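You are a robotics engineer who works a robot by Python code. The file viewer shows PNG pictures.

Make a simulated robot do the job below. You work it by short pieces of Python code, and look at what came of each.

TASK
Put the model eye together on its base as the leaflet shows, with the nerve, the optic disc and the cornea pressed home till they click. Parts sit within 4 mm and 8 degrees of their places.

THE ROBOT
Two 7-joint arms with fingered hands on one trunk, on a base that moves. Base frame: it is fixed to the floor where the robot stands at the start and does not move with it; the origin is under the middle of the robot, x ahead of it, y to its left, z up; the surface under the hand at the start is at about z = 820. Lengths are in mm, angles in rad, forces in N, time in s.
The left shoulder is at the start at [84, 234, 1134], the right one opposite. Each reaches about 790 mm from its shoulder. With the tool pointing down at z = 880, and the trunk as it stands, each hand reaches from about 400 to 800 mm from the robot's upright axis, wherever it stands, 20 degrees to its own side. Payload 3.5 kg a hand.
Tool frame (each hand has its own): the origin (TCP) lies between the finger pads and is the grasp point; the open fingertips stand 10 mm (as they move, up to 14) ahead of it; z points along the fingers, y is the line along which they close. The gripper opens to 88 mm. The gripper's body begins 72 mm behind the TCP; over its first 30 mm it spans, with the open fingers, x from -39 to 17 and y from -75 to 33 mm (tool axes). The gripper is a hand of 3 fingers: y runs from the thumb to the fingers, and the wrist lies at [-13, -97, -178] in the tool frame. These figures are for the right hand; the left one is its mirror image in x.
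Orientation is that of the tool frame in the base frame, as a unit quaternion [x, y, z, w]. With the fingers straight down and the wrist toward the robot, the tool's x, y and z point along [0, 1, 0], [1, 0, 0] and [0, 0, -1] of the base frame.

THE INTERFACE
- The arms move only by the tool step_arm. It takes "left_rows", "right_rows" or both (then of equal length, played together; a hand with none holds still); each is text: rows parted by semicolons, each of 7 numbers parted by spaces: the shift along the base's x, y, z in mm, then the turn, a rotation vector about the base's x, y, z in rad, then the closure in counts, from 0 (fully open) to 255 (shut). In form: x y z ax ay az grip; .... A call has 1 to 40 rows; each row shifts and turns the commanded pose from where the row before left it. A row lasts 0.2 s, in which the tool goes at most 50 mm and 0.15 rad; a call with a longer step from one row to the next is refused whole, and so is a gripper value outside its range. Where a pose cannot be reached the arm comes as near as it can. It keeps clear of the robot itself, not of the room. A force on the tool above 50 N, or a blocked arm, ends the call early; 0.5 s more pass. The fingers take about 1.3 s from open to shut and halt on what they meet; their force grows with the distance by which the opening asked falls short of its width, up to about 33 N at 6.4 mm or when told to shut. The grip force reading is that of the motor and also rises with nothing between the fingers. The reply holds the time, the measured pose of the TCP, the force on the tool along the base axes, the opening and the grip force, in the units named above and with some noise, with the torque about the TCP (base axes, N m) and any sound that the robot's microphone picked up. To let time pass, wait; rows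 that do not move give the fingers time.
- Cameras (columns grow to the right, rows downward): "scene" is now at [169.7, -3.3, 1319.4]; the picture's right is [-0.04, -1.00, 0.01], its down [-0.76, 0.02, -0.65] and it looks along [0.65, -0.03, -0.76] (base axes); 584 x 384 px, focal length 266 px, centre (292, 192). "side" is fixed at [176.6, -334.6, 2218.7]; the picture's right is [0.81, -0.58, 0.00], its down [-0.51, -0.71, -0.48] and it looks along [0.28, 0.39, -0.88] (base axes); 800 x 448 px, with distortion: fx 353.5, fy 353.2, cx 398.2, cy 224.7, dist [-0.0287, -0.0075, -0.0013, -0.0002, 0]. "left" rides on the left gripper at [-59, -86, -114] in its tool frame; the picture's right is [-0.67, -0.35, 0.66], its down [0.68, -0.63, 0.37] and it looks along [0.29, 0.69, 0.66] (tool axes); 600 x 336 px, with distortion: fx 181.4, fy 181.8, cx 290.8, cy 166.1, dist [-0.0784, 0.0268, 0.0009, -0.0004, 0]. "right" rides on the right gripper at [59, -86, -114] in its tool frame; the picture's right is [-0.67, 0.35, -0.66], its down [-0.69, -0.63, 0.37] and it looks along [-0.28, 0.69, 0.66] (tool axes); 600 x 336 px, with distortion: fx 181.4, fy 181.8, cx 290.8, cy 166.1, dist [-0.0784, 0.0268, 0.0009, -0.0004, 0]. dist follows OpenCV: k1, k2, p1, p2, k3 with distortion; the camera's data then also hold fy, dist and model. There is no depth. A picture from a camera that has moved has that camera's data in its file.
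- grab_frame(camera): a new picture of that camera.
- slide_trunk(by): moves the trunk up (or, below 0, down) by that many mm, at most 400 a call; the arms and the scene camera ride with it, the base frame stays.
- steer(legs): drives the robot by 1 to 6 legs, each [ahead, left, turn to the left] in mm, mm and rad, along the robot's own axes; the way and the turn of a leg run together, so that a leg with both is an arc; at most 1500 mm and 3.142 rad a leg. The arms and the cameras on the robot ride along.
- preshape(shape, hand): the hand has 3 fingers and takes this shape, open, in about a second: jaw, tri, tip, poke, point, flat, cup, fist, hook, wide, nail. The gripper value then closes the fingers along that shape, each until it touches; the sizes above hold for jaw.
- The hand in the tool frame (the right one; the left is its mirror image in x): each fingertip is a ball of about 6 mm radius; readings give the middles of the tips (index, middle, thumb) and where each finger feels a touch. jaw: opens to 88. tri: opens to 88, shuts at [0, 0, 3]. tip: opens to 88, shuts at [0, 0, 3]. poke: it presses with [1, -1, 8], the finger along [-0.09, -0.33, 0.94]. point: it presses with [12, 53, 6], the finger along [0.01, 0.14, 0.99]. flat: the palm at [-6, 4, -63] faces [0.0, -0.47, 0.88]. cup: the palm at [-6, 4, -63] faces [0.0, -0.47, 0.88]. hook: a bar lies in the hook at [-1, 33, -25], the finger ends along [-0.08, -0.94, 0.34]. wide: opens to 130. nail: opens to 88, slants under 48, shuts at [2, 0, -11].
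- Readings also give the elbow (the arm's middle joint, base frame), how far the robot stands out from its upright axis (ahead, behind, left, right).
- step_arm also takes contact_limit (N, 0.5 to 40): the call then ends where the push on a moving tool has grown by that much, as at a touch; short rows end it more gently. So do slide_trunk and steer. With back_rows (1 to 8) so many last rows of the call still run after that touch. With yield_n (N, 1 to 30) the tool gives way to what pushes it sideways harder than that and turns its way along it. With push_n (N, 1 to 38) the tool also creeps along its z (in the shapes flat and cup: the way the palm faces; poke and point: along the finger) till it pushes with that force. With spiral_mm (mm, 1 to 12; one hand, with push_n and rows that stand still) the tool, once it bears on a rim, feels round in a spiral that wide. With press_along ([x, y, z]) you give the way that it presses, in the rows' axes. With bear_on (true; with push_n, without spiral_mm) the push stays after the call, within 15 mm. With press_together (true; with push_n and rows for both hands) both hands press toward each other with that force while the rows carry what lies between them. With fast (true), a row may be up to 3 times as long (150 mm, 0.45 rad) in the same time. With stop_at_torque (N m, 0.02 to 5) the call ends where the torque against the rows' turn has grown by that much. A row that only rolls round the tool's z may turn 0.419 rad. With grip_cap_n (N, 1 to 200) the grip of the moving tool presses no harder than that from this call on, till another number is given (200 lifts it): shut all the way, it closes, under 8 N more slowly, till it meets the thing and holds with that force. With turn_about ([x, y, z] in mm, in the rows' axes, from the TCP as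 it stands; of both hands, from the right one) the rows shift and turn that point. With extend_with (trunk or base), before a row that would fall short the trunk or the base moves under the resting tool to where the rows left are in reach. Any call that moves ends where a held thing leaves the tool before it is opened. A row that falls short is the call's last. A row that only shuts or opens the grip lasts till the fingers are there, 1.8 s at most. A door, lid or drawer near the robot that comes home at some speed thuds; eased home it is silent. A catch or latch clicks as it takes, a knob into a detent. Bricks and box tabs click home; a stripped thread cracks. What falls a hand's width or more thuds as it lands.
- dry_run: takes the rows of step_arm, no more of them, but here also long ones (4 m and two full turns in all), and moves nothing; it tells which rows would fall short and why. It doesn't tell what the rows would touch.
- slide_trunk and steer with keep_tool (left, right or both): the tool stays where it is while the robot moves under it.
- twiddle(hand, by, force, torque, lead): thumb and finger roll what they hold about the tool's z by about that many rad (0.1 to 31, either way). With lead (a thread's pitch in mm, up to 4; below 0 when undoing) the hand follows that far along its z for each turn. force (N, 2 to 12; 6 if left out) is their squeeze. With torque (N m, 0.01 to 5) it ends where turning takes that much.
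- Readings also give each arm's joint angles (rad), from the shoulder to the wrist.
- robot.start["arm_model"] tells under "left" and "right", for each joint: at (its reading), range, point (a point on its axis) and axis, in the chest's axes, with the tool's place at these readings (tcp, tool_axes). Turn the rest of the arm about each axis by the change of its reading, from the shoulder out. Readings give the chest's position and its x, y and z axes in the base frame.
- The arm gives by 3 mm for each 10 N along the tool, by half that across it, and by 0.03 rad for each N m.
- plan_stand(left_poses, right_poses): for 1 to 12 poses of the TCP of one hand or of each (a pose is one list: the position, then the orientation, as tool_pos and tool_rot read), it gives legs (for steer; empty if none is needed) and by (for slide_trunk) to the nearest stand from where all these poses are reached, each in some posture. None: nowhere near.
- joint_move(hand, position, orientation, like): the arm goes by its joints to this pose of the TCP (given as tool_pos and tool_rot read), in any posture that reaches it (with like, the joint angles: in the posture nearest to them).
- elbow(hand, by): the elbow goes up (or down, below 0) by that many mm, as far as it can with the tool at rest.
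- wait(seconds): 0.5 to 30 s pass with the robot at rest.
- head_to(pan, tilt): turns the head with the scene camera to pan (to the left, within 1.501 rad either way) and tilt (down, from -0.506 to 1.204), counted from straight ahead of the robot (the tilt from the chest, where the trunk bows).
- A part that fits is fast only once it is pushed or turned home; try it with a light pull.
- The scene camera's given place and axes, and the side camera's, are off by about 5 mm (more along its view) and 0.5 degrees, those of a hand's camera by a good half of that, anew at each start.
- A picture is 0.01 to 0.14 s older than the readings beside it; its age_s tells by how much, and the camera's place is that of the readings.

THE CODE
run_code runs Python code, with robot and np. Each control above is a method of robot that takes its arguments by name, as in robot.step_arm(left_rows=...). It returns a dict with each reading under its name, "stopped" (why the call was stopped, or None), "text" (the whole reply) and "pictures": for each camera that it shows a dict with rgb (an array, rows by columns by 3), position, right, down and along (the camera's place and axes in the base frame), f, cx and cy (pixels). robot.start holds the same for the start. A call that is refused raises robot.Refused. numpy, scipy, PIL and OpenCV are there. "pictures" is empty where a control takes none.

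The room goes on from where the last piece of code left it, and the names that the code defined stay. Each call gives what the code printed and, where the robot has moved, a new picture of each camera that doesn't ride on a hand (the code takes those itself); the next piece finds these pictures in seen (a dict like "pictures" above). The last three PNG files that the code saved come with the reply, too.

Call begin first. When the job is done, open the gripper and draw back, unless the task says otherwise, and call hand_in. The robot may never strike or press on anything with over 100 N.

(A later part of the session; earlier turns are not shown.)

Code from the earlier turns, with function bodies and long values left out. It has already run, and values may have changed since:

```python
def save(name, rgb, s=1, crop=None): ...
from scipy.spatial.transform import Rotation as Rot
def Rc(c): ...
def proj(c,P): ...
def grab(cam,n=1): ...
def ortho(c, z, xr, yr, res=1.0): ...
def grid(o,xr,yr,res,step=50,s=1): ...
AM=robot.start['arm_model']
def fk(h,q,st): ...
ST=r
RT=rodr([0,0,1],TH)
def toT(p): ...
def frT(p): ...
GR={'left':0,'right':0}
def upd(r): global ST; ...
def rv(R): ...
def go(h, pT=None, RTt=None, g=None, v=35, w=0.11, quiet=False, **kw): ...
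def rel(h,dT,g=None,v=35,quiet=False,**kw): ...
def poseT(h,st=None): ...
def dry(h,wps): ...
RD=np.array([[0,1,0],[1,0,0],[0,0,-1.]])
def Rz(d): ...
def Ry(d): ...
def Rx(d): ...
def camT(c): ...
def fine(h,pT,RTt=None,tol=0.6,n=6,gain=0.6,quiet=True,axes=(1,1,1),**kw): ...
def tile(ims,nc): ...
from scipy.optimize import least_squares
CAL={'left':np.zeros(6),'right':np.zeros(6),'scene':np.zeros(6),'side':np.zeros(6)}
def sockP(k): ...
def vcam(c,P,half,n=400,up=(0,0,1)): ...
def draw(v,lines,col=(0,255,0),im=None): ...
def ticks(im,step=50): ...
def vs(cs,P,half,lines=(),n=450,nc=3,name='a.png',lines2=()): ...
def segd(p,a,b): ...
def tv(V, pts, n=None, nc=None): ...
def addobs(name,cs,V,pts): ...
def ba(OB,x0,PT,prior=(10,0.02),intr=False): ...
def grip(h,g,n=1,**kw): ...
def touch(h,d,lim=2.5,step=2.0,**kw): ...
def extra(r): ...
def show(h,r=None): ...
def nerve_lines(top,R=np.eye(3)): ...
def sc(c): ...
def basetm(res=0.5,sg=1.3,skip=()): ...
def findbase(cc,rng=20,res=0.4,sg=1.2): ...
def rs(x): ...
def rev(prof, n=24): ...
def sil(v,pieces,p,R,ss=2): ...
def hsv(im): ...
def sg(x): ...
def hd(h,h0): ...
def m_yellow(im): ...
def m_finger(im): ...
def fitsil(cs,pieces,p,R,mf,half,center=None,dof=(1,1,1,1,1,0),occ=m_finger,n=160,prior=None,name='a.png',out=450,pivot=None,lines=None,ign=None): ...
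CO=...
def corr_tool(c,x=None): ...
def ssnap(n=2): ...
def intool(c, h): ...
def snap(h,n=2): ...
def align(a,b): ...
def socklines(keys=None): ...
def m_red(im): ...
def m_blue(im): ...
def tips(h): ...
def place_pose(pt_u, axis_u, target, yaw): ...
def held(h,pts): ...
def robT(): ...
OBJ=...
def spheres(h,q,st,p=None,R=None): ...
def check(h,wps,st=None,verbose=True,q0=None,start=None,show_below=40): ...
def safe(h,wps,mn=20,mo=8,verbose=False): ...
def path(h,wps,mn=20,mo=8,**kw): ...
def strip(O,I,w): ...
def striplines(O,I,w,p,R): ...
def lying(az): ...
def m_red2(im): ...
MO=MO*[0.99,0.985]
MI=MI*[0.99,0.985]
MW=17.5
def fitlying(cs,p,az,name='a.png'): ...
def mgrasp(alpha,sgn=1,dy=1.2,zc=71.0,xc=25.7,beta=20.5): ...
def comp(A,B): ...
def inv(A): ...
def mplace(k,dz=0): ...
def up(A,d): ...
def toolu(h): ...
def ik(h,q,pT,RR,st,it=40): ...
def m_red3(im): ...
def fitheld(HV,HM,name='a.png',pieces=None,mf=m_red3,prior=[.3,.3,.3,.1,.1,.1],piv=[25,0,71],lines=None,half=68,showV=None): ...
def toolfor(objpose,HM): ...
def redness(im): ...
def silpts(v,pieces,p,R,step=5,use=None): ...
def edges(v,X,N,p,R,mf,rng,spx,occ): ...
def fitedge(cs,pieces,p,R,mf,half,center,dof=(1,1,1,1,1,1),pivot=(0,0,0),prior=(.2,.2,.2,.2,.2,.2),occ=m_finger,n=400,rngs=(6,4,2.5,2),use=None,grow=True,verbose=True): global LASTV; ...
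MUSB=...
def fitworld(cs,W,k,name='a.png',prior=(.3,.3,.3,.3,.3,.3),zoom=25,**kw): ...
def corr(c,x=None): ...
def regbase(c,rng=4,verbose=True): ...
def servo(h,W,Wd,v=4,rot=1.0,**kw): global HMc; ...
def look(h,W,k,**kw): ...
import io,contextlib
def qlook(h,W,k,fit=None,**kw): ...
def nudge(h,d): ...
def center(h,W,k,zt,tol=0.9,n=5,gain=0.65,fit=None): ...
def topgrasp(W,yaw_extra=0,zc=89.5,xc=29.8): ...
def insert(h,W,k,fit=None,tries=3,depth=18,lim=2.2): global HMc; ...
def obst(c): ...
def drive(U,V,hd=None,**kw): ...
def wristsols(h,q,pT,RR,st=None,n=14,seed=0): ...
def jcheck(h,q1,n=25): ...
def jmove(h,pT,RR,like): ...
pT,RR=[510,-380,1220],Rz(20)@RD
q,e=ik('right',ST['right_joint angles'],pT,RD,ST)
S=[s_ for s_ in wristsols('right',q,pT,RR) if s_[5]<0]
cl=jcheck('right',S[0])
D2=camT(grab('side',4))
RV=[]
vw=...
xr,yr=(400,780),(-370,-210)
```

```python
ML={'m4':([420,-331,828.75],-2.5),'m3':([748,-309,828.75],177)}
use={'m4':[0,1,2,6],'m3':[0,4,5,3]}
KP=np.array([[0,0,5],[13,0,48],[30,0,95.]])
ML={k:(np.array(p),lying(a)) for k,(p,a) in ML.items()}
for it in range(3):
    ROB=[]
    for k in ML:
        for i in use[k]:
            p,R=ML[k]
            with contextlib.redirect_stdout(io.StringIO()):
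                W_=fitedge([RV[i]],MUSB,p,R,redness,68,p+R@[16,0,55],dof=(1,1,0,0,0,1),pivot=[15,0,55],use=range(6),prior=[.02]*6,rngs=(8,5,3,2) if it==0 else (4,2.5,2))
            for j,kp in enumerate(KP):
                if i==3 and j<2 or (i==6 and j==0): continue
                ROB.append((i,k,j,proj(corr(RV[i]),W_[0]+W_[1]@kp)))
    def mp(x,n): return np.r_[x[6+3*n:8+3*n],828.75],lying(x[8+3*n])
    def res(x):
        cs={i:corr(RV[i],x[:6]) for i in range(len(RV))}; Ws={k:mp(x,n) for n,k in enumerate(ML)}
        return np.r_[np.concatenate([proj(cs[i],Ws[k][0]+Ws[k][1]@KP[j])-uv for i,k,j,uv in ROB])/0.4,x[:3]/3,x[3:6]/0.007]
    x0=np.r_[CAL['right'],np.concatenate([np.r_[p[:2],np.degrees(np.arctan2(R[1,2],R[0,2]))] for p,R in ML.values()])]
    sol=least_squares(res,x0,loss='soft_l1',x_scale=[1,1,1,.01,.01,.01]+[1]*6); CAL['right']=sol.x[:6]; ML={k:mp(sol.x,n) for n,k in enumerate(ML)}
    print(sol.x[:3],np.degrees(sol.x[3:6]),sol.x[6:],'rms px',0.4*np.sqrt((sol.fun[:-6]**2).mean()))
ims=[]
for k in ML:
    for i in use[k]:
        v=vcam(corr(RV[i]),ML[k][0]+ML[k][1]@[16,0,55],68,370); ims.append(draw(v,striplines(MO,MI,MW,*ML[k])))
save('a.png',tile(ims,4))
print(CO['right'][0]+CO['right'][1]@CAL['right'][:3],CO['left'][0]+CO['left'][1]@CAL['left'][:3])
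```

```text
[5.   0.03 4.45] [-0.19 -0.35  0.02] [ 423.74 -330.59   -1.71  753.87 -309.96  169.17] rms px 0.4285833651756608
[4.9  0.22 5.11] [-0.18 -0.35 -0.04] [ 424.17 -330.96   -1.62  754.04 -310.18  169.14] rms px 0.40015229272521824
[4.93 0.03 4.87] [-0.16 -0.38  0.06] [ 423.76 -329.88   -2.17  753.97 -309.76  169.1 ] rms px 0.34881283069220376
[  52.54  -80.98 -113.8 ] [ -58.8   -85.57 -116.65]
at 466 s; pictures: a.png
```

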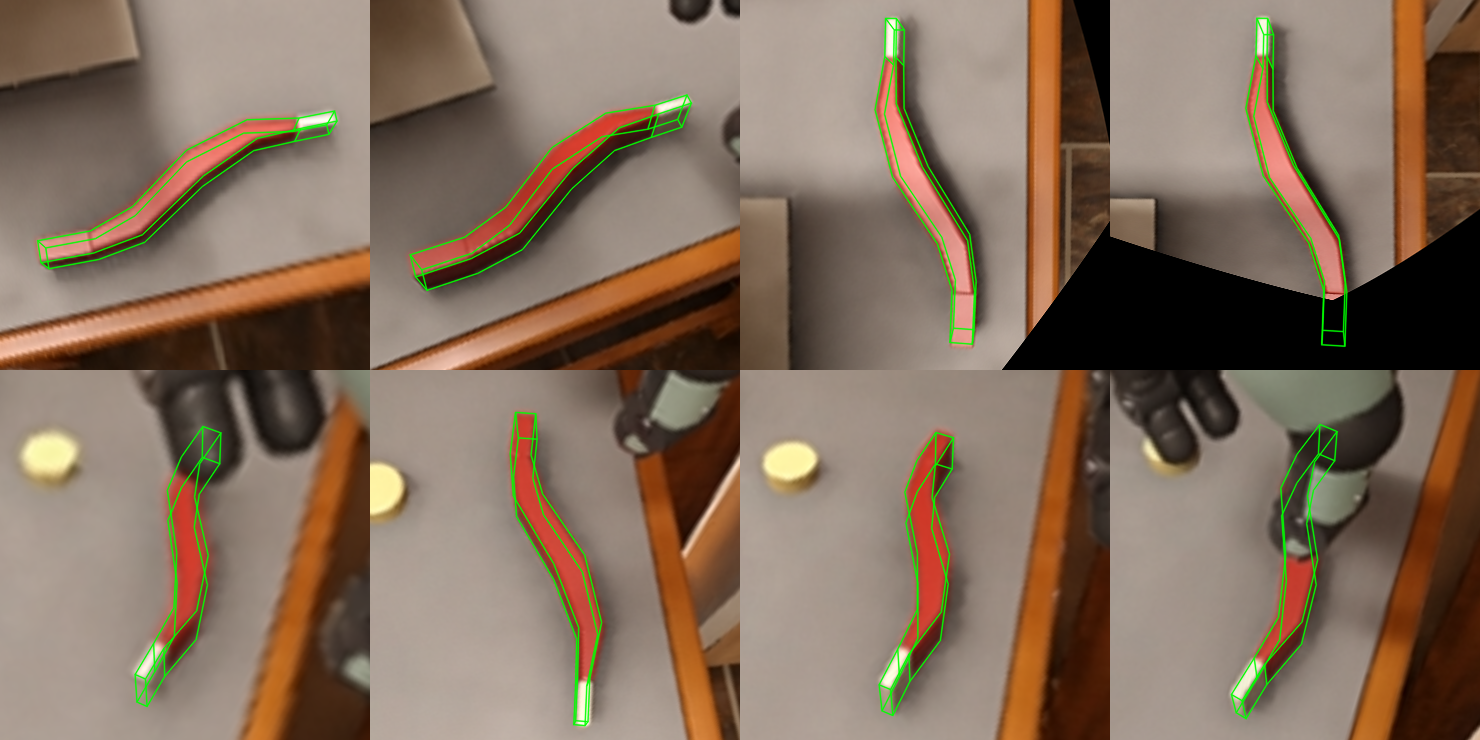

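```python
c=RV[-1]; ims=[]
for x_ in (np.zeros(6),CAL['right']):
    v=vcam(corr(c,x_),poseT('right')[0],35,400); ims.append(draw(v,[[t] for t in tips('right')]))
save('a.png',tile(ims,2))
for k,sgn in (('m4',1),('m3',-1)):
    for al in (0,20):
        G3=mgrasp(al,sgn,dy=1.5,zc=47.7,xc=12.9,beta=35); pk=comp(ML[k],G3); print(k,al,pk[0],'yaw',np.degrees(np.arctan2(pk[1][1,1],pk[1][0,1])))
        check('right',[up(pk,80),pk]); print(dry('right',[up(pk,80),pk])['text'][:150])
```

```text
m4 0 [ 471.92 -318.79  832.95] yaw 122.83262058401408
[ 472. -319.  913.] ik 0.001 {'leaflet': (22, 'finger')} elb [ 325. -572. 1182.] q [ 1.6   1.12 -1.59  1.63  2.77 -1.38 -1.19]
[ 472. -319.  833.] ik 0.002 {'leaflet': (21, 'finger'), 'ftable': (3, 'finger')} elb [ 334. -562. 1136.] q [ 1.45  1.02 -1.61  1.54  2.66 -1.26 -1.31]
every row is in reach
right fingertips at the last pose, as now bent (base frame): [[353.0, -420.0, 829.0], [366.0, -415.0, 829.0], [369.0, -458.0, 83
m4 20 [ 472.69 -318.29  832.79] yaw 122.83262058401408
[ 473. -318.  913.] ik 0.001 {'leaflet': (20, 'finger')} elb [ 348. -526. 1079.] q [ 1.26  0.81 -0.99  1.32  2.82 -2.22 -0.44]
[ 473. -318.  833.] ik 0.002 {'leaflet': (16, 'finger'), 'ftable': (0, 'finger')} elb [ 340. -510. 1032.] q [ 1.13  0.71 -0.96  1.2   2.62 -2.16 -0.59]
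every row is in reach
right fingertips at the last pose, as now bent (base frame): [[353.0, -420.0, 831.0], [365.0, -415.0, 826.0], [370.0, -458.0, 83
m3 0 [ 704.7  -313.4   832.95] yaw 114.09545127184842
[ 705. -313.  913.] ik 0.280 {'door': (37, 'wrist')} elb [ 389. -428. 1130.] q [ 1.58  0.56 -1.35  0.46  2.74 -1.71 -1.3 ]
[ 705. -313.  833.] ik 0.335 {'door': (39, 'wrist'), 'ftable': (15, 'finger')} elb [ 382. -440. 1094.] q [ 1.46  0.56 -1.38  0.46  2.74 -1.55 -1.48]
right hand would fall short: row 1, 2 (row 1: the arm is stretched; short by 39.0 mm and 0.454 rad; the last pose is in reach with the trunk moved by 
m3 20 [ 703.85 -313.78  832.79] yaw 114.09545127184842
[ 704. -314.  913.] ik 0.068 {'door': (35, 'wrist')} elb [ 390. -409. 1119.] q [ 1.56  0.49 -1.27  0.24  2.8  -1.67 -1.63]
[ 704. -314.  833.] ik 0.117 {'door': (37, 'wrist'), 'ftable': (4, 'finger')} elb [ 383. -408. 1079.] q [ 1.44  0.45 -1.34  0.24  2.8  -1.5  -1.8 ]
right hand would fall short: row 1, 2 (row 1: the arm is stretched; short by 13.0 mm and 0.14 rad; the last pose is in reach with the trunk moved by -
at 466 s; pictures: scene, side, a.png
```

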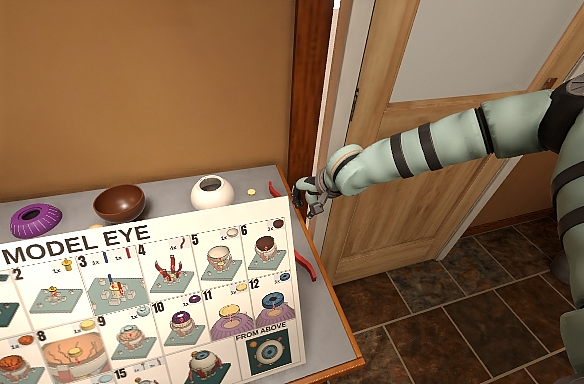

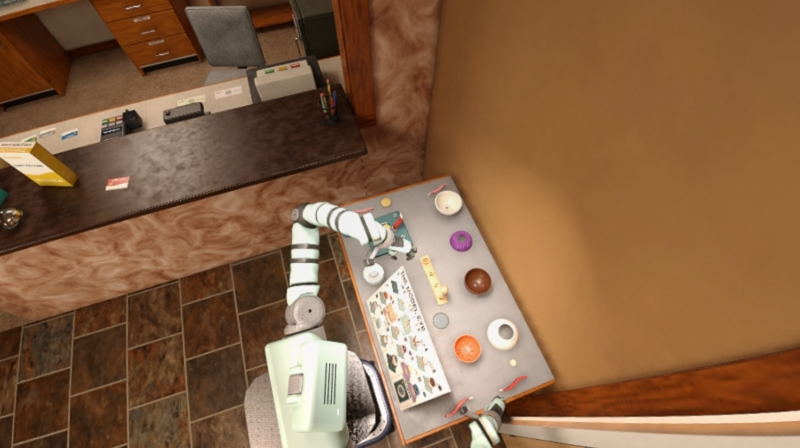

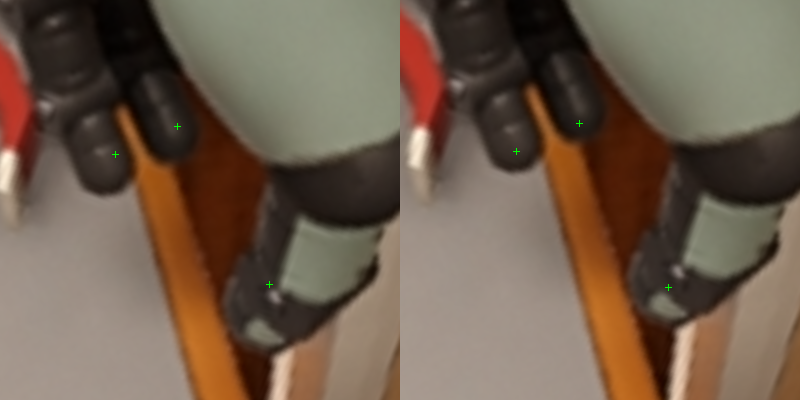

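```python
G3=mgrasp(0,1,dy=1.0,zc=47.7,xc=12.9,beta=35); pk=comp(ML['m4'],G3)
dV=70-robT()[1]
def hopose(az,tl=0,P_=(440,260,1150)):
    R=Rz(az)@Ry(tl); return np.array(P_,float)-R@[12.9,0,47.7],R
for az,tl in [(135,0),(160,0),(180,0),(150,-20),(150,20),(110,0)]:
    ho=comp(hopose(az,tl,(440,260-dV,1180)),G3)
    wps=[up(pk,80),(np.array([500,-370,1200.]),pk[1]),(np.array([500,-300,1230.]),ho[1]),ho]
    o=check('right',wps,verbose=False); print(az,tl,[round(x[0],3) for x in o],o[2][2],o[-1][2],toT(fk('right',o[-1][2],ST)[2][3]).round(),o[-1][1]['leaflet']); print('   ',dry('right',wps)['text'][:140].split('\n')[0])
```

```text
135 0 [np.float64(0.001), np.float64(0.397), np.float64(0.339), np.float64(0.0)] [ 1.08  0.58  0.29  1.94  2.42 -2.16 -1.49] [ 1.17 -0.23 -0.3   1.93  1.31 -1.89 -1.47] [ 313. -255.  990.] (-1, 'upper')
    every row is in reach
160 0 [np.float64(0.001), np.float64(0.397), np.float64(0.396), np.float64(0.083)] [ 1.09  0.81  0.08  1.58  2.78 -2.11 -1.99] [ 1.23 -0.21 -0.09  1.68  1.84 -2.02 -1.8 ] [ 326. -258. 1007.] (-3, 'upper')
    every row is in reach
180 0 [np.float64(0.001), np.float64(0.397), np.float64(0.545), np.float64(0.682)] [ 1.23  1.05 -0.19  1.68  2.78 -1.98 -2.13] [ 1.4   0.04 -0.28  1.35  2.34 -1.89 -2.17] [ 369. -308. 1061.] (-12, 'fore')
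    every row is in reach
150 -20 [np.float64(0.001), np.float64(0.397), np.float64(0.349), np.float64(0.0)] [ 1.08  0.58  0.27  1.69  2.71 -2.09 -1.53] [ 1.11 -0.23 -0.15  1.79  1.66 -1.74 -1.62] [ 307. -261.  977.] (0, 'upper')
    every row is in reach
150 20 [np.float64(0.001), np.float64(0.397), np.float64(0.457), np.float64(0.0)] [ 1.13  0.78  0.12  1.8   2.6  -2.15 -1.96] [ 1.32  0.   -0.37  1.83  1.61 -1.85 -1.78] [ 358. -303. 1035.] (9, 'fore')
    every row is in reach
110 0 [np.float64(0.001), np.float64(0.397), np.float64(0.321), np.float64(0.0)] [ 1.04  1.18 -0.11  2.22  1.88 -1.28 -1.39] [ 1.67  0.28 -0.91  1.99  1.06 -1.59 -0.53] [ 390. -339. 1146.] (55, 'fore')
    every row is in reach
at 466 s; pictures: scene, side
```

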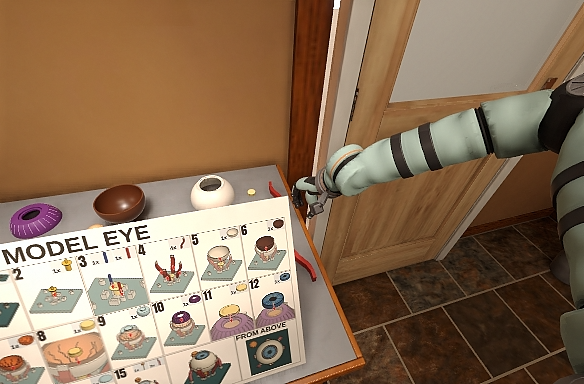

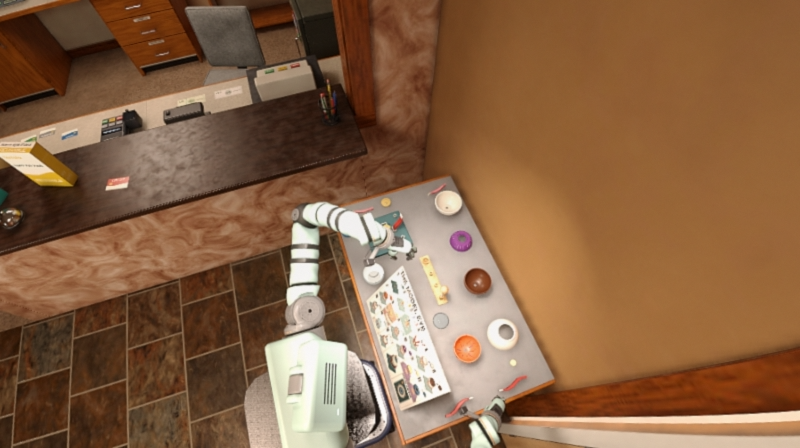

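```python
G3=mgrasp(0,1,dy=0.7,zc=47.7,xc=12.9,beta=35); G4=mgrasp(0,-1,dy=0.7,zc=47.7,xc=12.9,beta=35)
pk=comp(ML['m4'],G3)
new4=(np.array([533,-305,828.75]),lying(8)); pd=comp(new4,G3); p2=comp(new4,G4)
wps=[(np.array([540,-340,900.]),Rz(70)@RD),up(pk,60),pk,up(pk,25),up(pd,25),pd,up(pd,75),(pd[0]+[0,0,75],Rz(40)@RD),up(p2,75),p2]
check('right',wps); print(dry('right',wps)['text'][:200]); print(new4[0]+new4[1]@[29,0,113])
```

```text
[ 540. -340.  900.] ik 0.001 {} elb [ 305. -592. 1197.] q [ 1.65  1.22 -1.75  1.69  2.41 -0.7  -0.63]
[ 472. -319.  892.] ik 0.000 {'leaflet': (21, 'finger')} elb [ 327. -571. 1167.] q [ 1.54  1.1  -1.57  1.61  2.72 -1.36 -1.2 ]
[ 472. -319.  832.] ik 0.001 {'leaflet': (21, 'finger'), 'ftable': (2, 'finger')} elb [ 333. -563. 1133.] q [ 1.43  1.02 -1.59  1.54  2.65 -1.28 -1.3 ]
[ 472. -319.  857.] ik 0.001 {'leaflet': (21, 'finger'), 'ftable': (15, 'finger')} elb [ 331. -567. 1147.] q [ 1.48  1.06 -1.58  1.58  2.68 -1.31 -1.26]
[ 578. -286.  857.] ik 0.001 {'leaflet': (21, 'finger'), 'ftable': (27, 'finger')} elb [ 383. -437. 1097.] q [ 1.47  0.56 -1.34  0.69  2.8  -1.94 -1.32]
[ 578. -286.  832.] ik 0.002 {'ftable': (2, 'finger')} elb [ 382. -425. 1083.] q [ 1.44  0.51 -1.34  0.61  2.78 -1.93 -1.38]
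[ 578. -286.  907.] ik 0.000 {'ftable': (21, 'finger')} elb [ 384. -450. 1118.] q [ 1.51  0.62 -1.25  0.79  2.82 -2.04 -1.17]
[ 578. -286.  907.] ik 0.000 {'leaflet': (25, 'cam')} elb [ 333. -561. 1188.] q [ 1.65  1.08 -1.65  1.73  1.56 -0.69  0.63]
[ 578. -286.  907.] ik 0.000 {'leaflet': (-6, 'wrist')} elb [ 379. -451. 1214.] q [ 1.86  0.72 -1.82  1.63  1.75 -1.72  2.73]
[ 578. -286.  832.] ik 0.000 {'leaflet': (-1, 'fore'), 'ftable': (2, 'finger')} elb [ 387. -440. 1164.] q [ 1.71  0.63 -1.86  1.54  1.6  -1.63  2.75]
every row is in reach
right fingertips at the last pose, as now bent (base frame): [[488.0, -452.0, 828.0], [476.0, -459.0, 828.0], [466.0, -417.0, 830.0]]
[ 640.86 -260.56  828.75]
at 466 s; pictures: scene, side
```

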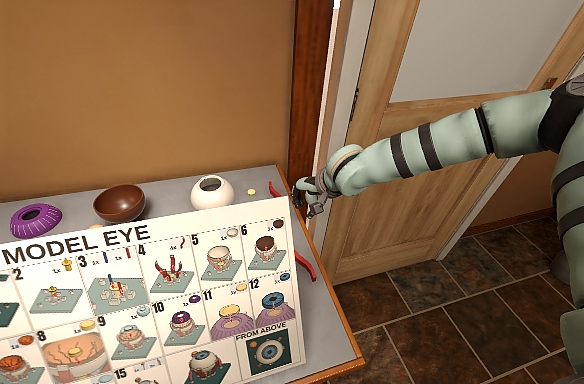

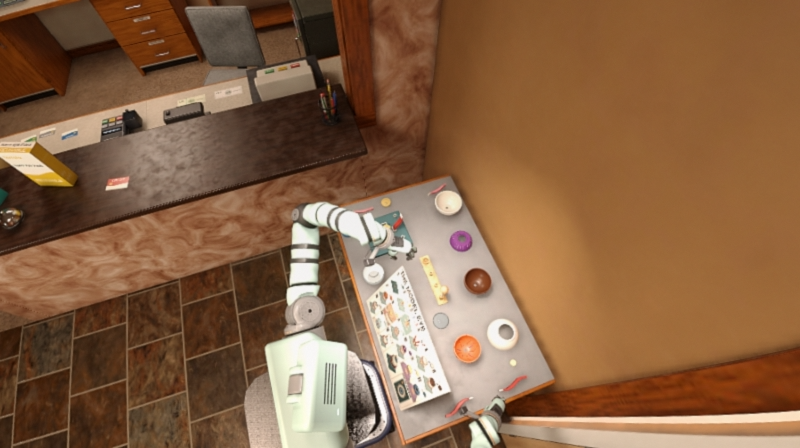

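```python
def fake(U,V,hd,dz=0):
    # a stand-in state for another place of the robot and trunk height
    st=dict(ST); z=ST['chest position'][2]+dz
    x=np.interp(z,[940,1034.7,1121.9,1145,1195,1300,1380],[110,60.7,24.2,15,-2,-25,-30]); s_=np.interp(z,[940,1034.7,1121.9,1145,1195,1300,1380],[.42,.29,.174,.145,.093,0.0,-.03])
    Rr=RT@Rz(hd); st['chest position']=list(frT([U,V,0])+Rr@[x,0,z]); st['chest axes']=(Rr@Ry(np.degrees(np.arcsin(s_)))).T.tolist(); return st
def sim(h,st,q0,wps,verbose=True):
    st=dict(st); st[h+'_joint angles']=list(q0); p,R,_,_=fk(h,q0,st); st[h+'_tool_pos']=list(p); st[h+'_tool_rot']=list(Rot.from_matrix(R).as_quat())
    return check(h,wps,st=st,verbose=verbose)
def pinchpose(W,thumb_out=True,zc=89.5,xc=29.8):
    x=W[1][:,0]; z=W[1][:,2]; y=-x if thumb_out else x; R=np.c_[np.cross(y,-z),y,-z]
    return W[0]+W[1]@[xc,0,zc]-R@[-0.4,-0.3,3],R
qpk=check('right',[(np.array([540,-340,900.]),Rz(70)@RD),up(pk,60)],verbose=False)[-1][2]
o=sim('right',ST,qpk,[(np.array([520,-350,1000.]),Rz(90)@RD),(np.array([500,-350,1230.]),Rz(55)@RD)]); qh=o[-1][2]
st2=fake(15,70,0,60)
for az,tl in [(110,25),(120,35),(130,35),(100,35)]:
    R=Rz(az)@Rx(tl); W_=(np.array([440,250,1200.])-R@[12.9,0,47.7],R); print('---',az,tl,R[:,2])
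    sim('right',st2,qh,[(np.array([470,50,1260.]),Rz(az-40)@Ry(-35)@Rz(20)@RD),comp(W_,G3)])
    pp_=pinchpose(W_); sim('left',st2,np.array(ST['left_joint angles']),[(pp_[0]-70*pp_[1][:,2],pp_[1]),pp_])
```

```text
[ 520. -350. 1000.] ik 0.000 {'leaflet': (27, 'finger')} elb [ 292. -597. 1224.] q [ 1.74  1.29 -1.59  1.62  2.74 -1.22 -0.8 ]
[ 500. -350. 1230.] ik 0.000 {} elb [ 230. -594. 1323.] q [ 2.32  1.42 -1.67  1.63  2.7  -1.41  0.13]
--- 110 25 [0.4  0.14 0.91]
[ 470.   50. 1260.] ik 0.000 {} elb [ 283. -356. 1313.] q [ 1.77  1.19 -1.26  1.81  2.82 -0.71 -0.8 ]
[ 437.  249. 1201.] ik 0.000 {} elb [ 287. -131. 1432.] q [ 2.4   0.52 -1.74  1.77  1.7  -0.53 -0.67]
[ 480.  282. 1304.] ik 0.299 {} elb [ 302.  494. 1257.] q [ 1.48  1.07 -0.49  1.35  2.8  -2.13  0.59]
[ 452.  272. 1240.] ik 0.172 {} elb [ 295.  507. 1212.] q [ 1.28  1.05 -0.4   1.53  2.8  -2.13  0.63]
--- 120 35 [0.5  0.29 0.82]
[ 470.   50. 1260.] ik 0.000 {} elb [ 311. -339. 1265.] q [ 1.57  1.05 -0.97  1.66  2.82 -1.04 -0.74]
[ 438.  249. 1202.] ik 0.002 {} elb [ 352. -152. 1328.] q [ 1.97  0.49 -1.23  1.6   2.03 -1.08 -1.05]
[ 489.  297. 1294.] ik 0.228 {} elb [ 310.  488. 1223.] q [ 1.36  0.98 -0.28  1.28  2.78 -2.24  0.85]
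[ 454.  277. 1236.] ik 0.157 {} elb [ 295.  504. 1179.] q [ 1.17  0.99 -0.24  1.52  2.78 -2.16  0.87]
--- 130 35 [0.44 0.37 0.82]
[ 470.   50. 1260.] ik 0.000 {} elb [ 337. -305. 1222.] q [ 1.45  0.86 -0.71  1.49  2.81 -1.41 -0.63]
[ 438.  248. 1202.] ik 0.002 {} elb [ 369. -142. 1253.] q [ 1.73  0.37 -0.91  1.54  2.03 -1.43 -1.17]
[ 480.  305. 1294.] ik 0.084 {} elb [ 288.  513. 1236.] q [ 1.36  1.11 -0.39  1.3   2.82 -2.12  0.84]
[ 449.  279. 1236.] ik 0.048 {} elb [ 295.  500. 1161.] q [ 1.12  0.94 -0.09  1.57  2.75 -2.28  1.1 ]
--- 100 35 [0.56 0.1  0.82]
[ 470.   50. 1260.] ik 0.000 {} elb [ 267. -363. 1332.] q [ 1.87  1.25 -1.37  1.94  2.53 -0.48 -0.54]
[ 437.  250. 1202.] ik 0.002 {} elb [ 294. -116. 1421.] q [ 2.37  0.46 -1.64  1.64  1.99 -0.78 -0.63]
[ 502.  278. 1294.] ik 0.381 {} elb [ 318.  475. 1238.] q [ 1.44  0.96 -0.41  1.26  2.8  -2.25  0.66]
[ 463.  271. 1236.] ik 1.098 {} elb [ 104.  608. 1204.] q [ 0.28  1.53  0.41  2.03  2.63 -1.64 -0.08]
at 466 s; pictures: none, as the robot has not moved
```

```python
def margin(h,q):
    rg=np.array(AM[h]['range']); return min((q-rg[:,0]).min(),(rg[:,1]-q).min())
def track(h,st,q,wps):
    p,R,_,_=fk(h,q,st); p0=toT(p); R0=RT.T@R; em=0; m6=9
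    for p1,R1 in wps:
        a=rv(R1@R0.T); n=int(max(np.linalg.norm(p1-p0)/60,np.linalg.norm(a)/0.2))+1
        for t in np.linspace(0,1,n+1)[1:]:
            q,e=ik(h,q,p0+(p1-p0)*t,Rot.from_rotvec(a*t).as_matrix()@R0,st,it=12); em=max(em,e); m6=min(m6,abs(q[5]))
        p0,R0=p1,R1
    return q,em,m6
def clear(h,q,st):
    return min(min(v for k,v in obst(c).items())-r_ for c,r_,nm in spheres(h,q,st))
st2=fake(15,70,0,100); res_=[]
qL=np.array(ST['left_joint angles'])
for az in (120,140,160):
  for tl in (25,40,55):
    for ty in (0,20):
      for P_ in ((430,270,1130),(400,300,1100)):
        R=Rz(az)@Rx(tl)@Ry(ty); W_=(np.array(P_,float)-R@[12.9,0,47.7],R)
        qr,er,m6=track('right',st2,qh,[(np.array([470,80,1260.]),Rz(70)@RD),comp(W_,G3)]); pp_=pinchpose(W_)
        ql,el,_=track('left',st2,qL,[(pp_[0]-60*pp_[1][:,2],pp_[1]),pp_])
        if max(er,el)<0.02: print(az,tl,ty,P_,'R',qr,round(m6,2),round(clear('right',qr,st2)),'L',ql,round(clear('left',ql,st2)))
```

```text
120 25 0 (430, 270, 1130) R [ 1.99  0.41 -1.64  1.76  1.3  -0.55 -0.67] 0.55 77 L [ 0.93  1.14 -0.4   1.69  2.61 -1.86  0.43] 127
120 25 0 (400, 300, 1100) R [ 2.03  0.27 -1.71  1.75  1.07 -0.54 -0.38] 0.54 71 L [ 0.74  1.25 -0.33  1.8   2.62 -1.78  0.31] 104
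120 25 20 (430, 270, 1130) R [ 1.98  0.34 -1.55  1.68  1.63 -0.86 -1.09] 0.86 101 L [ 0.55  1.21 -0.13  1.86  2.51 -1.43  0.15] 80
120 25 20 (400, 300, 1100) R [ 2.03  0.21 -1.62  1.66  1.52 -0.8  -0.92] 0.8 90 L [ 0.32  1.28 -0.02  1.91  2.58 -1.4   0.01] 67
120 40 20 (430, 270, 1130) R [ 1.9   0.26 -1.39  1.44  2.08 -1.18 -1.31] 1.03 111 L [ 0.59  1.14 -0.18  1.7   2.68 -1.55  0.26] 81
120 40 20 (400, 300, 1100) R [ 1.91  0.16 -1.44  1.43  2.   -1.1  -1.23] 0.99 101 L [ 0.39  1.03  0.06  1.75  2.65 -1.74  0.33] 70
120 55 20 (430, 270, 1130) R [ 1.88  0.13 -1.31  1.12  2.43 -1.53 -1.38] 1.04 110 L [ 0.59  0.79  0.09  1.56  2.68 -1.99  0.7 ] 120
140 25 0 (430, 270, 1130) R [ 1.66  0.43 -1.32  1.65  1.88 -0.77 -1.64] 0.71 68 L [ 0.79  1.29 -0.31  1.92  2.36 -1.55  0.65] 114
140 25 0 (400, 300, 1100) R [ 1.72  0.34 -1.45  1.66  1.72 -0.61 -1.5 ] 0.6 40 L [ 0.55  1.42 -0.21  2.    2.4  -1.42  0.48] 107
140 25 20 (430, 270, 1130) R [ 1.75  0.38 -1.34  1.63  1.87 -0.98 -1.72] 0.9 83 L [ 0.31  1.33  0.03  2.14  2.13 -1.07  0.46] 75
140 25 20 (400, 300, 1100) R [ 1.79  0.28 -1.44  1.62  1.74 -0.87 -1.6 ] 0.83 73 L [ 0.18  0.9   0.36  2.19  2.13 -1.61  0.59] 79
140 40 0 (430, 270, 1130) R [ 1.69  0.32 -1.24  1.43  2.19 -1.15 -1.6 ] 0.94 95 L [ 0.74  1.24 -0.32  1.75  2.57 -1.57  0.58] 103
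140 40 0 (400, 300, 1100) R [ 1.69  0.23 -1.3   1.45  2.09 -1.04 -1.54] 0.88 65 L [ 0.53  1.35 -0.25  1.82  2.62 -1.49  0.42] 92
140 40 20 (430, 270, 1130) R [ 1.77  0.26 -1.25  1.37  2.21 -1.36 -1.73] 1.03 95 L [ 0.3   1.25  0.01  2.01  2.33 -1.12  0.43] 63
140 55 0 (430, 270, 1130) R [ 1.77  0.18 -1.22  1.12  2.49 -1.5  -1.53] 1.03 110 L [ 0.64  0.96 -0.08  1.6   2.65 -1.87  0.79] 97
140 55 0 (400, 300, 1100) R [ 1.75  0.09 -1.26  1.14  2.41 -1.4  -1.5 ] 1.0 88 L [ 0.47  0.97  0.03  1.65  2.68 -1.92  0.75] 81
140 55 20 (430, 270, 1130) R [ 1.84  0.08 -1.23  1.    2.53 -1.74 -1.69] 1.04 100 L [ 0.3   1.32 -0.14  1.9   2.64 -1.03  0.28] 70
160 25 0 (430, 270, 1130) R [ 1.48  0.33 -1.08  1.42  2.26 -1.2  -2.14] 0.82 67 L [ 0.7   1.46 -0.3   2.14  2.09 -1.29  1.  ] 129
160 25 0 (400, 300, 1100) R [ 1.47  0.25 -1.15  1.45  2.15 -1.08 -2.11] 0.75 47 L [ 0.4   1.73 -0.23  2.21  2.16 -0.94  0.7 ] 138
160 25 20 (430, 270, 1130) R [ 1.58  0.33 -1.15  1.46  2.14 -1.26 -2.23] 0.92 66 L [ 0.67  1.93 -0.62  2.43  1.33 -0.36  1.24] 144
160 40 0 (430, 270, 1130) R [ 1.63  0.23 -1.11  1.2   2.44 -1.5  -1.96] 0.97 85 L [ 0.53  1.45 -0.23  2.03  2.3  -1.14  0.78] 111
160 40 0 (400, 300, 1100) R [ 1.61  0.15 -1.16  1.24  2.35 -1.38 -1.94] 0.93 75 L [ 0.28  1.74 -0.25  2.08  2.55 -0.84  0.34] 137
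160 40 20 (430, 270, 1130) R [ 1.7   0.2  -1.14  1.21  2.37 -1.61 -2.09] 1.02 80 L [ 1.24  1.94 -1.36  2.36  2.27 -0.12  0.26] 148
160 40 20 (400, 300, 1100) R [ 1.69  0.12 -1.19  1.23  2.28 -1.51 -2.07] 1.0 95 L [ 1.89  2.08 -2.18  2.37  2.73 -0.19 -0.38] 145
160 55 0 (430, 270, 1130) R [ 1.77  0.06 -1.15  0.86  2.68 -1.85 -1.81] 1.03 98 L [ 0.4   1.39 -0.2   1.92  2.53 -1.09  0.6 ] 89
160 55 0 (400, 300, 1100) R [ 1.74 -0.01 -1.18  0.9   2.59 -1.73 -1.8 ] 1.02 103 L [ 0.14  1.47 -0.09  1.95  2.66 -1.04  0.37] 94
at 466 s; pictures: none, as the robot has not moved
```

```python
pk=comp(ML['m4'],G3)
path('right',[(np.array([540,-340,900.]),Rz(70)@RD),up(pk,60),up(pk,25)],mn=15); fine('right',*up(pk,25),n=2,tol=1)
c=snap('right'); W_=fitedge([c],MUSB,*ML['m4'],redness,68,ML['m4'][0]+ML['m4'][1]@[16,0,55],dof=(1,1,0,0,0,1),pivot=[15,0,55],use=range(6),prior=[.05]*6)
print(W_[0]+W_[1]@[12.9,0,47.7]-(ML['m4'][0]+ML['m4'][1]@[12.9,0,47.7]))
vs([c],pk[0],70,striplines(MO,MI,MW,*ML['m4']),n=500)
```

```text
right T [ 472.42 -319.1   856.4 ] F [-0.16 -0.88 -0.6 ] open 30.4 gf 0.2 elb [ 330. -570. 1136.]  
edge fit: n [46] median px 0.18 grow [0.17]
[-2.6   1.99  0.  ]
at 473 s; pictures: scene, side, a.png
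```

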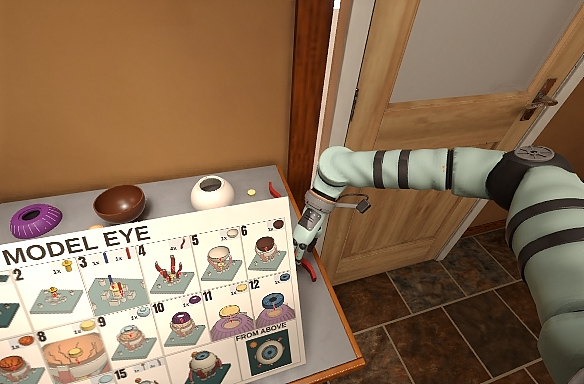

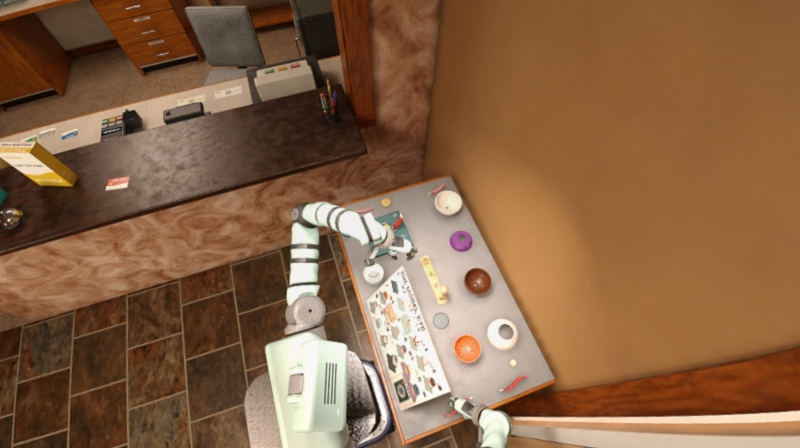

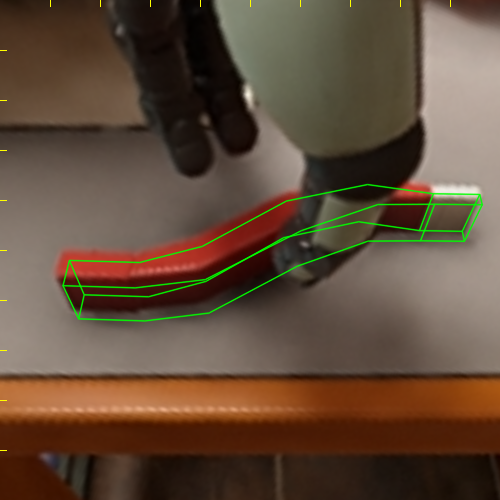

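```python
RCAL=[(c,'m4')]
pk=(pk[0]+[-1.3,1,0],pk[1])
go('right',*pk,v=5,contact_limit=3)
if ST['stopped']: rel('right',[0,0,0.7],quiet=True)
grip('right',255,grip_cap_n=10); show('right'); print(ST['right_fingertips'])
rel('right',[0,0,15],v=4)
assert ST['right_fingertips'][0][1]-ST['right_fingertips'][2][1]>14
path('right',[up(pk,60),(np.array([520,-360,1000.]),Rz(90)@RD),(np.array([500,-350,1200.]),Rz(60)@RD)],mn=15,v=25,w=0.08)
upd(robot.slide_trunk(by=100)); show('right'); show('left'); print(ST['chest position'],ST['chest axes'][0])
```

```text
right T [ 470.62 -319.    832.2 ] F [-0.22  0.04 -0.1 ] open 30.4 gf 0.0 elb [ 328. -568. 1122.]  
right T [ 470.67 -319.2   832.2 ] F [ 0.28 -0.96 -0.3 ] open 7.6 gf 10.2 elb [ 328. -568. 1122.]  ['left_mean force: [-0.27, -0.21, 0.08]', 'right_mean force: [-0.31, 0.03, 0.1]', 'right_touch: [[4.9, 1.9, 3.1], [-10.7, 2.2, 2.8], [0.1, -8.3, 1.9]]']
[[5.5, 5.8, 2.6], [-9.1, 7.2, 2.5], [0.0, -13.0, 1.6]]
right T [ 470.47 -319.57  848.4 ] F [-0.08  0.29 -0.3 ] open 6.7 gf 9.3 elb [ 328. -571. 1131.]  ['right_touch: [[6.0, 2.3, 2.7], [-10.0, 1.5, 2.9], [0.5, -9.7, 1.8]]']
right T [ 501.43 -347.57 1199.4 ] F [0.68 0.51 0.3 ] open 6.7 gf 10.1 elb [ 240. -601. 1302.]  ['right_touch: [[4.4, 3.0, 3.3], [-7.2, 1.8, 3.6], [1.1, -8.6, 2.0]]']
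right T [ 501.39 -348.83 1298.4 ] F [0.13 0.98 0.3 ] open 6.7 gf 9.8 elb [ 256. -594. 1354.]  ['right_touch: [[4.1, 3.7, 3.0], [-8.9, 1.8, 3.0], [0.2, -7.8, 1.3]]']
left T [ 423.43  143.07 1299.9 ] F [-0.35  0.84  0.7 ] open 27.9 gf 0.1 elb [ 149.  361. 1348.]  ['right_touch: [[4.1, 3.7, 3.0], [-8.9, 1.8, 3.0], [0.2, -7.8, 1.3]]']
[-40.7, -142.8, 1241.8] [0.9589, -0.2785, -0.0542]
at 485 s; pictures: scene, side
```

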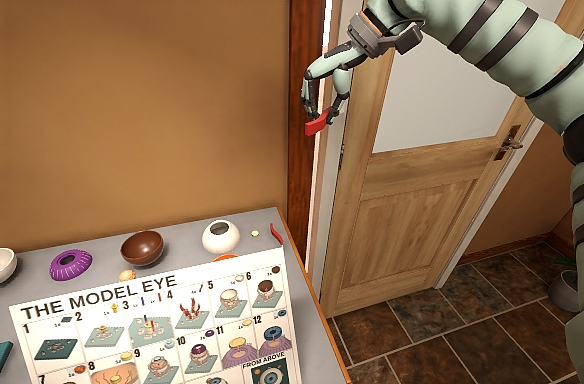

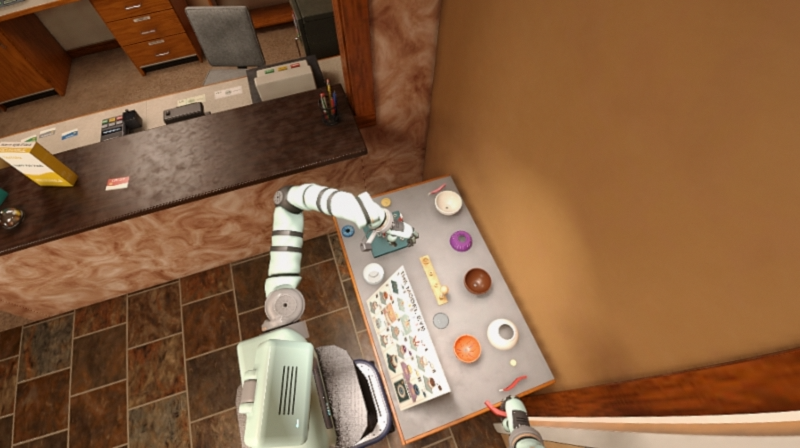

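```python
HR=comp(inv((np.zeros(3),RD.T@np.eye(3))),inv(G3))   # placeholder, replaced below
gp,gR=inv(G3); HR=(RD@(gp+[0,-3,0]),RD@gR)           # muscle in the right hand's upright frame
drive(15,70)
upd(robot.preshape(shape='tip',hand='left')); GR['left']=0; grip('left',160,n=2)
R=Rz(135)@Rx(30)@Ry(5); WH=(np.array([430,275,1140.])-R@[12.9,0,47.7],R)
th=toolfor(WH,HR); pp_=pinchpose(WH)
path('left',[(np.array([430,420,1270.]),Rz(-30)@Rx(-15)@RD)])
wps=[(np.array([470,80,1250.]),Rz(70)@RD),(th[0]+[0,-40,40],th[1]),th]; check('right',wps); print(dry('right',wps)['text'][:80])
path('right',wps,v=25,w=0.08)
upd(robot.head_to(pan=0.3,tilt=0.7))
s=ssnap(); cr=snap('right'); cl=snap('left')
def fitfree(cs,W,name='a.png',prior=(.2,.2,.2,.2,.2,.2),piv=(13,0,48),**kw):
    ctr=W[0]+W[1]@[16,0,55]
    H2=fitedge(cs,MUSB,W[0],W[1],redness,70,ctr,pivot=piv,prior=prior,use=range(6),**kw)
    print('shift of pinch point',H2[0]+H2[1]@[30,0,90]-W[0]-W[1]@[30,0,90],'turn',np.degrees(rv(W[1].T@H2[1])))
    L=striplines(MO,MI,MW,*H2); save(name,tile([draw(v,L,im=v['rgb'].copy()) for v in LASTV],len(cs)),1.15); return H2
W=fitfree([s,cr,cl],comp(toolu('right'),HR),rngs=(8,5,3,2))
```

```text
robot [18.66 70.12 -0.16]  ['right_touch: [[3.9, 3.3, 2.6], [-8.5, 3.3, 2.6], [-0.5, -8.0, 2.4]]']
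left T [ 431.65  419.75 1269.7 ] F [-0.3 -0.4  0.2] open 32.8 gf 0.2 elb [ 118.  595. 1332.]  ['right_touch: [[3.9, 3.1, 2.6], [-9.9, 3.5, 3.1], [-0.7, -8.0, 2.2]]']
[ 470.   80. 1250.] ik 0.000 {} elb [ 330. -266. 1347.] q [ 1.75  0.83 -1.08  1.64  2.25 -1.41  0.42]
[ 426.  234. 1180.] ik 0.000 {} elb [ 361. -164. 1231.] q [ 1.48  0.37 -0.9   1.73  1.87 -1.42 -1.32]
[ 426.  274. 1140.] ik 0.000 {} elb [ 357. -129. 1207.] q [ 1.44  0.24 -0.95  1.62  1.74 -1.36 -1.36]
every row is in reach
right fingertips at the last pose, as now bent (base frame
right T [ 426.12  273.85 1137.8 ] F [-0.52 -0.36 -0.2 ] open 5.8 gf 9.8 elb [ 360. -131. 1209.]  ['right_touch: [[4.1, 2.5, 2.5], [-9.2, 1.8, 2.8], [-0.2, -8.4, 2.1]]']
edge fit: n [51, 66, 37] median px 0.29 grow [ 0.29 -0.87  0.01]
shift of pinch point [-4.29 -1.63  1.51] turn [ 0.13  4.08 -7.62]
at 503 s; pictures: scene, side, a.png
```

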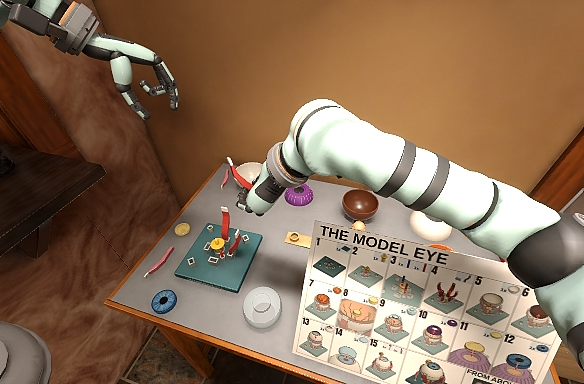

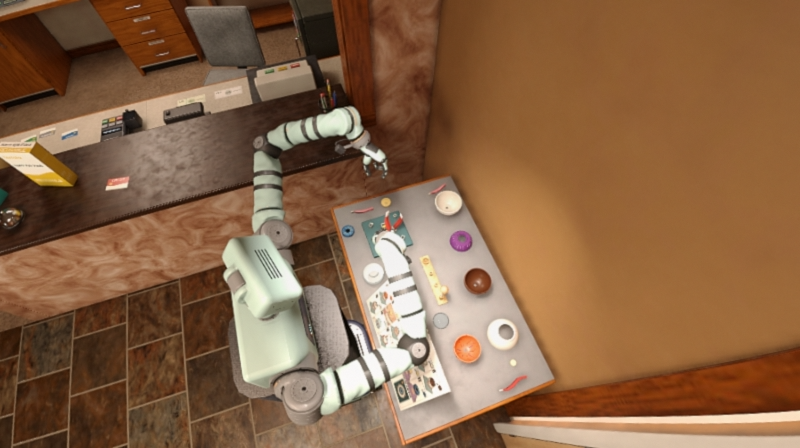

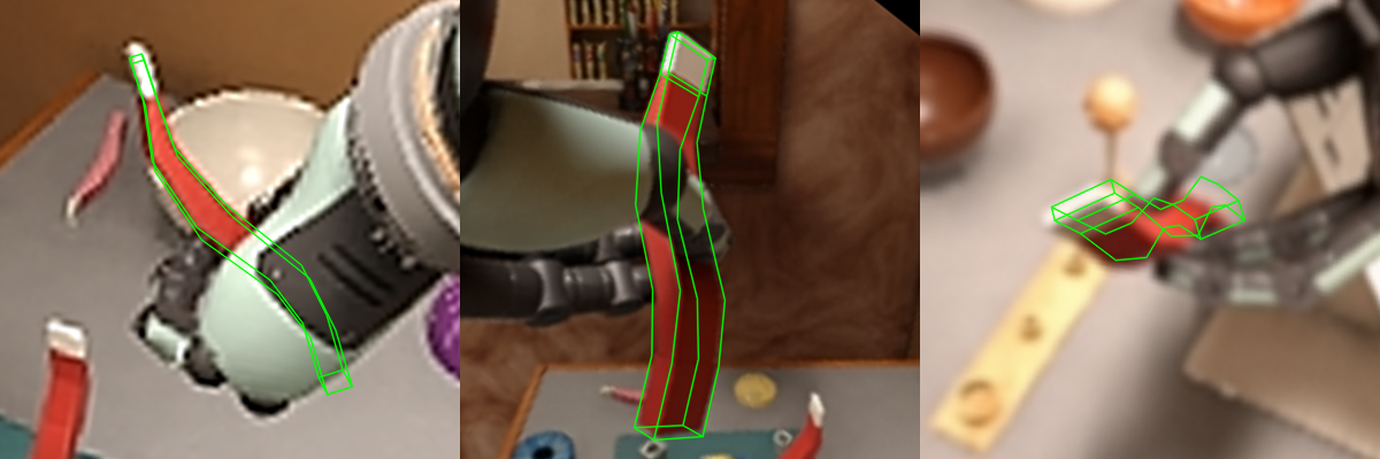

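```python
def back(P_,d): return P_[0]-d*P_[1][:,2],P_[1]
def handgap(qs=None):
    A_=spheres('left',ST['left_joint angles'] if qs is None else qs,ST); B_=spheres('right',ST['right_joint angles'],ST)
    return min((np.linalg.norm(a-b)-ra-rb,na,nb) for a,ra,na in A_ for b,rb,nb in B_)
pp_=pinchpose(W); o=check('left',[back(pp_,110),back(pp_,45),pp_]); print([handgap(x[2]) for x in o])
path('left',[back(pp_,110),back(pp_,45)],v=20); upd(robot.wait(seconds=0.5))
s=ssnap(); cr=snap('right'); cl=snap('left')
W=fitfree([s,cl,cr],W,rngs=(6,4,2.5,2))
```

```text
[ 453.  354. 1271.] ik 0.001 {} elb [ 194.  583. 1259.] q [ 0.97  1.4  -0.36  1.58  2.81 -1.67  0.34]
[ 438.  324. 1215.] ik 0.000 {} elb [ 178.  590. 1232.] q [ 0.78  1.39 -0.31  1.78  2.67 -1.46  0.27]
[ 427.  303. 1177.] ik 0.000 {} elb [ 170.  592. 1213.] q [ 0.68  1.36 -0.3   1.89  2.56 -1.34  0.24]
[(np.float64(117.71240893074295), 'finger', 'flange'), (np.float64(61.9491759440258), 'finger', 'finger'), (np.float64(20.161113694998264), 'finger', 'finger')]
left T [ 436.55  324.46 1215.5 ] F [ 0.47 -0.17 -0.4 ] open 32.9 gf 0.1 elb [ 170.  593. 1251.]  ['right_touch: [[4.4, 2.1, 3.0], [-10.8, 2.4, 3.0], [-0.6, -9.1, 2.3]]']
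edge fit: n [48, 20, 63] median px 0.23 grow [ 0.18  2.83 -0.78]
shift of pinch point [ 1.14 -1.76  1.34] turn [-0.55 -3.13  0.68]
at 506 s; pictures: scene, side, a.png
```

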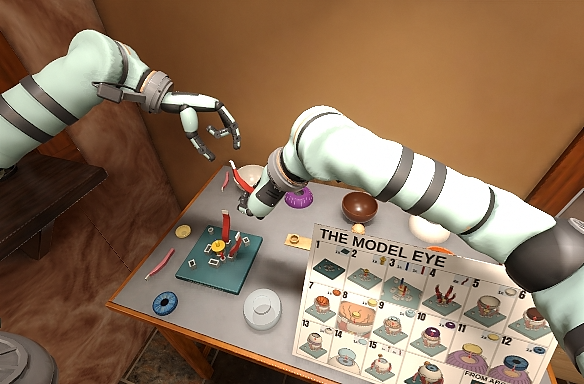

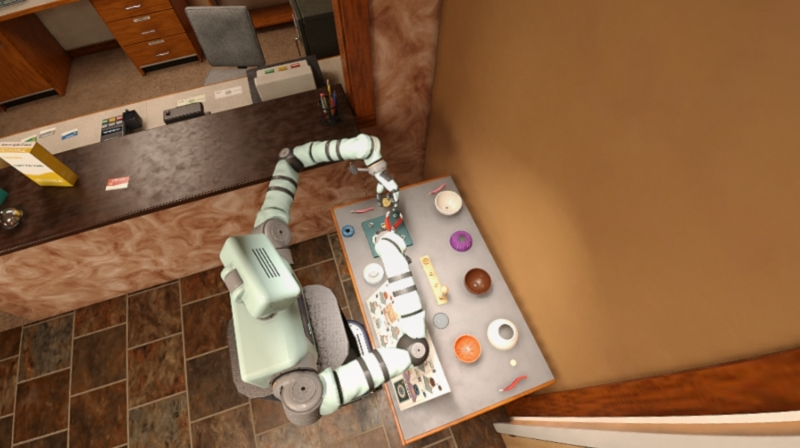

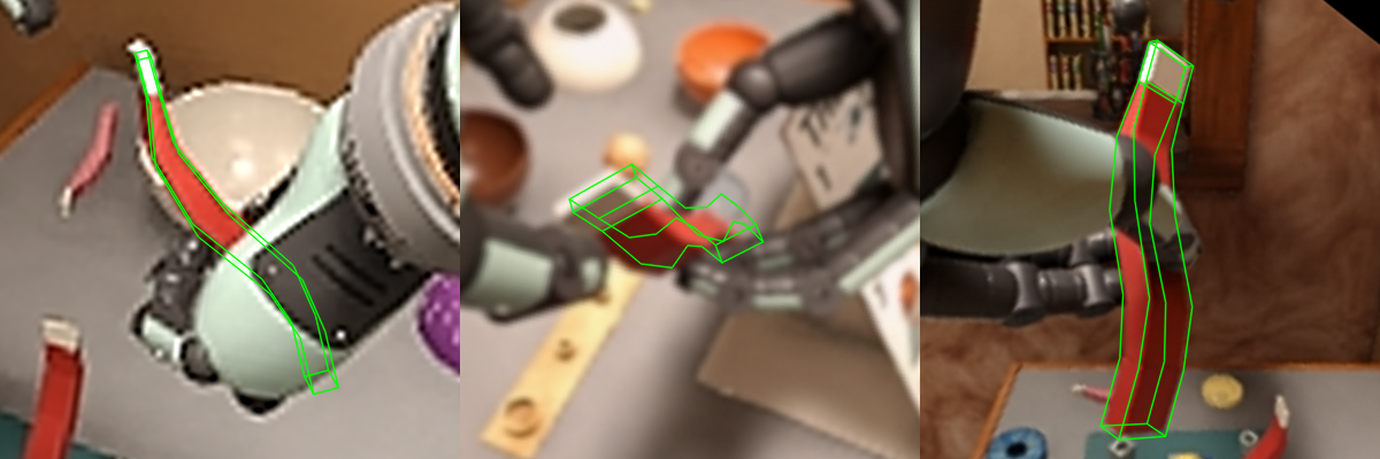

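```python
pp_=pinchpose(W,xc=30.5)
go('left',*back(pp_,25),v=10,quiet=True); go('left',*pp_,v=5,contact_limit=2.5); fine('left',*pp_,n=2,tol=1.2)
s=ssnap(); cr=snap('right'); cl=snap('left')
V=vs([s,cl,cr],pp_[0],35,striplines(MO,MI,MW,*W),n=450,lines2=[np.array(tips('left'))[[0,2]]])
```

```text
left T [ 428.19  302.92 1177.8 ] F [-0.45  0.81  1.1 ] open 32.9 gf 0.1 elb [ 176.  587. 1239.]  ['left_touch: [-, [8.0, 2.1, -20.8], -]', 'right_touch: [[4.7, 2.7, 3.0], [-8.1, 3.2, 4.0], [-0.1, -8.3, 2.0]]']
at 509 s; pictures: scene, side, a.png
```

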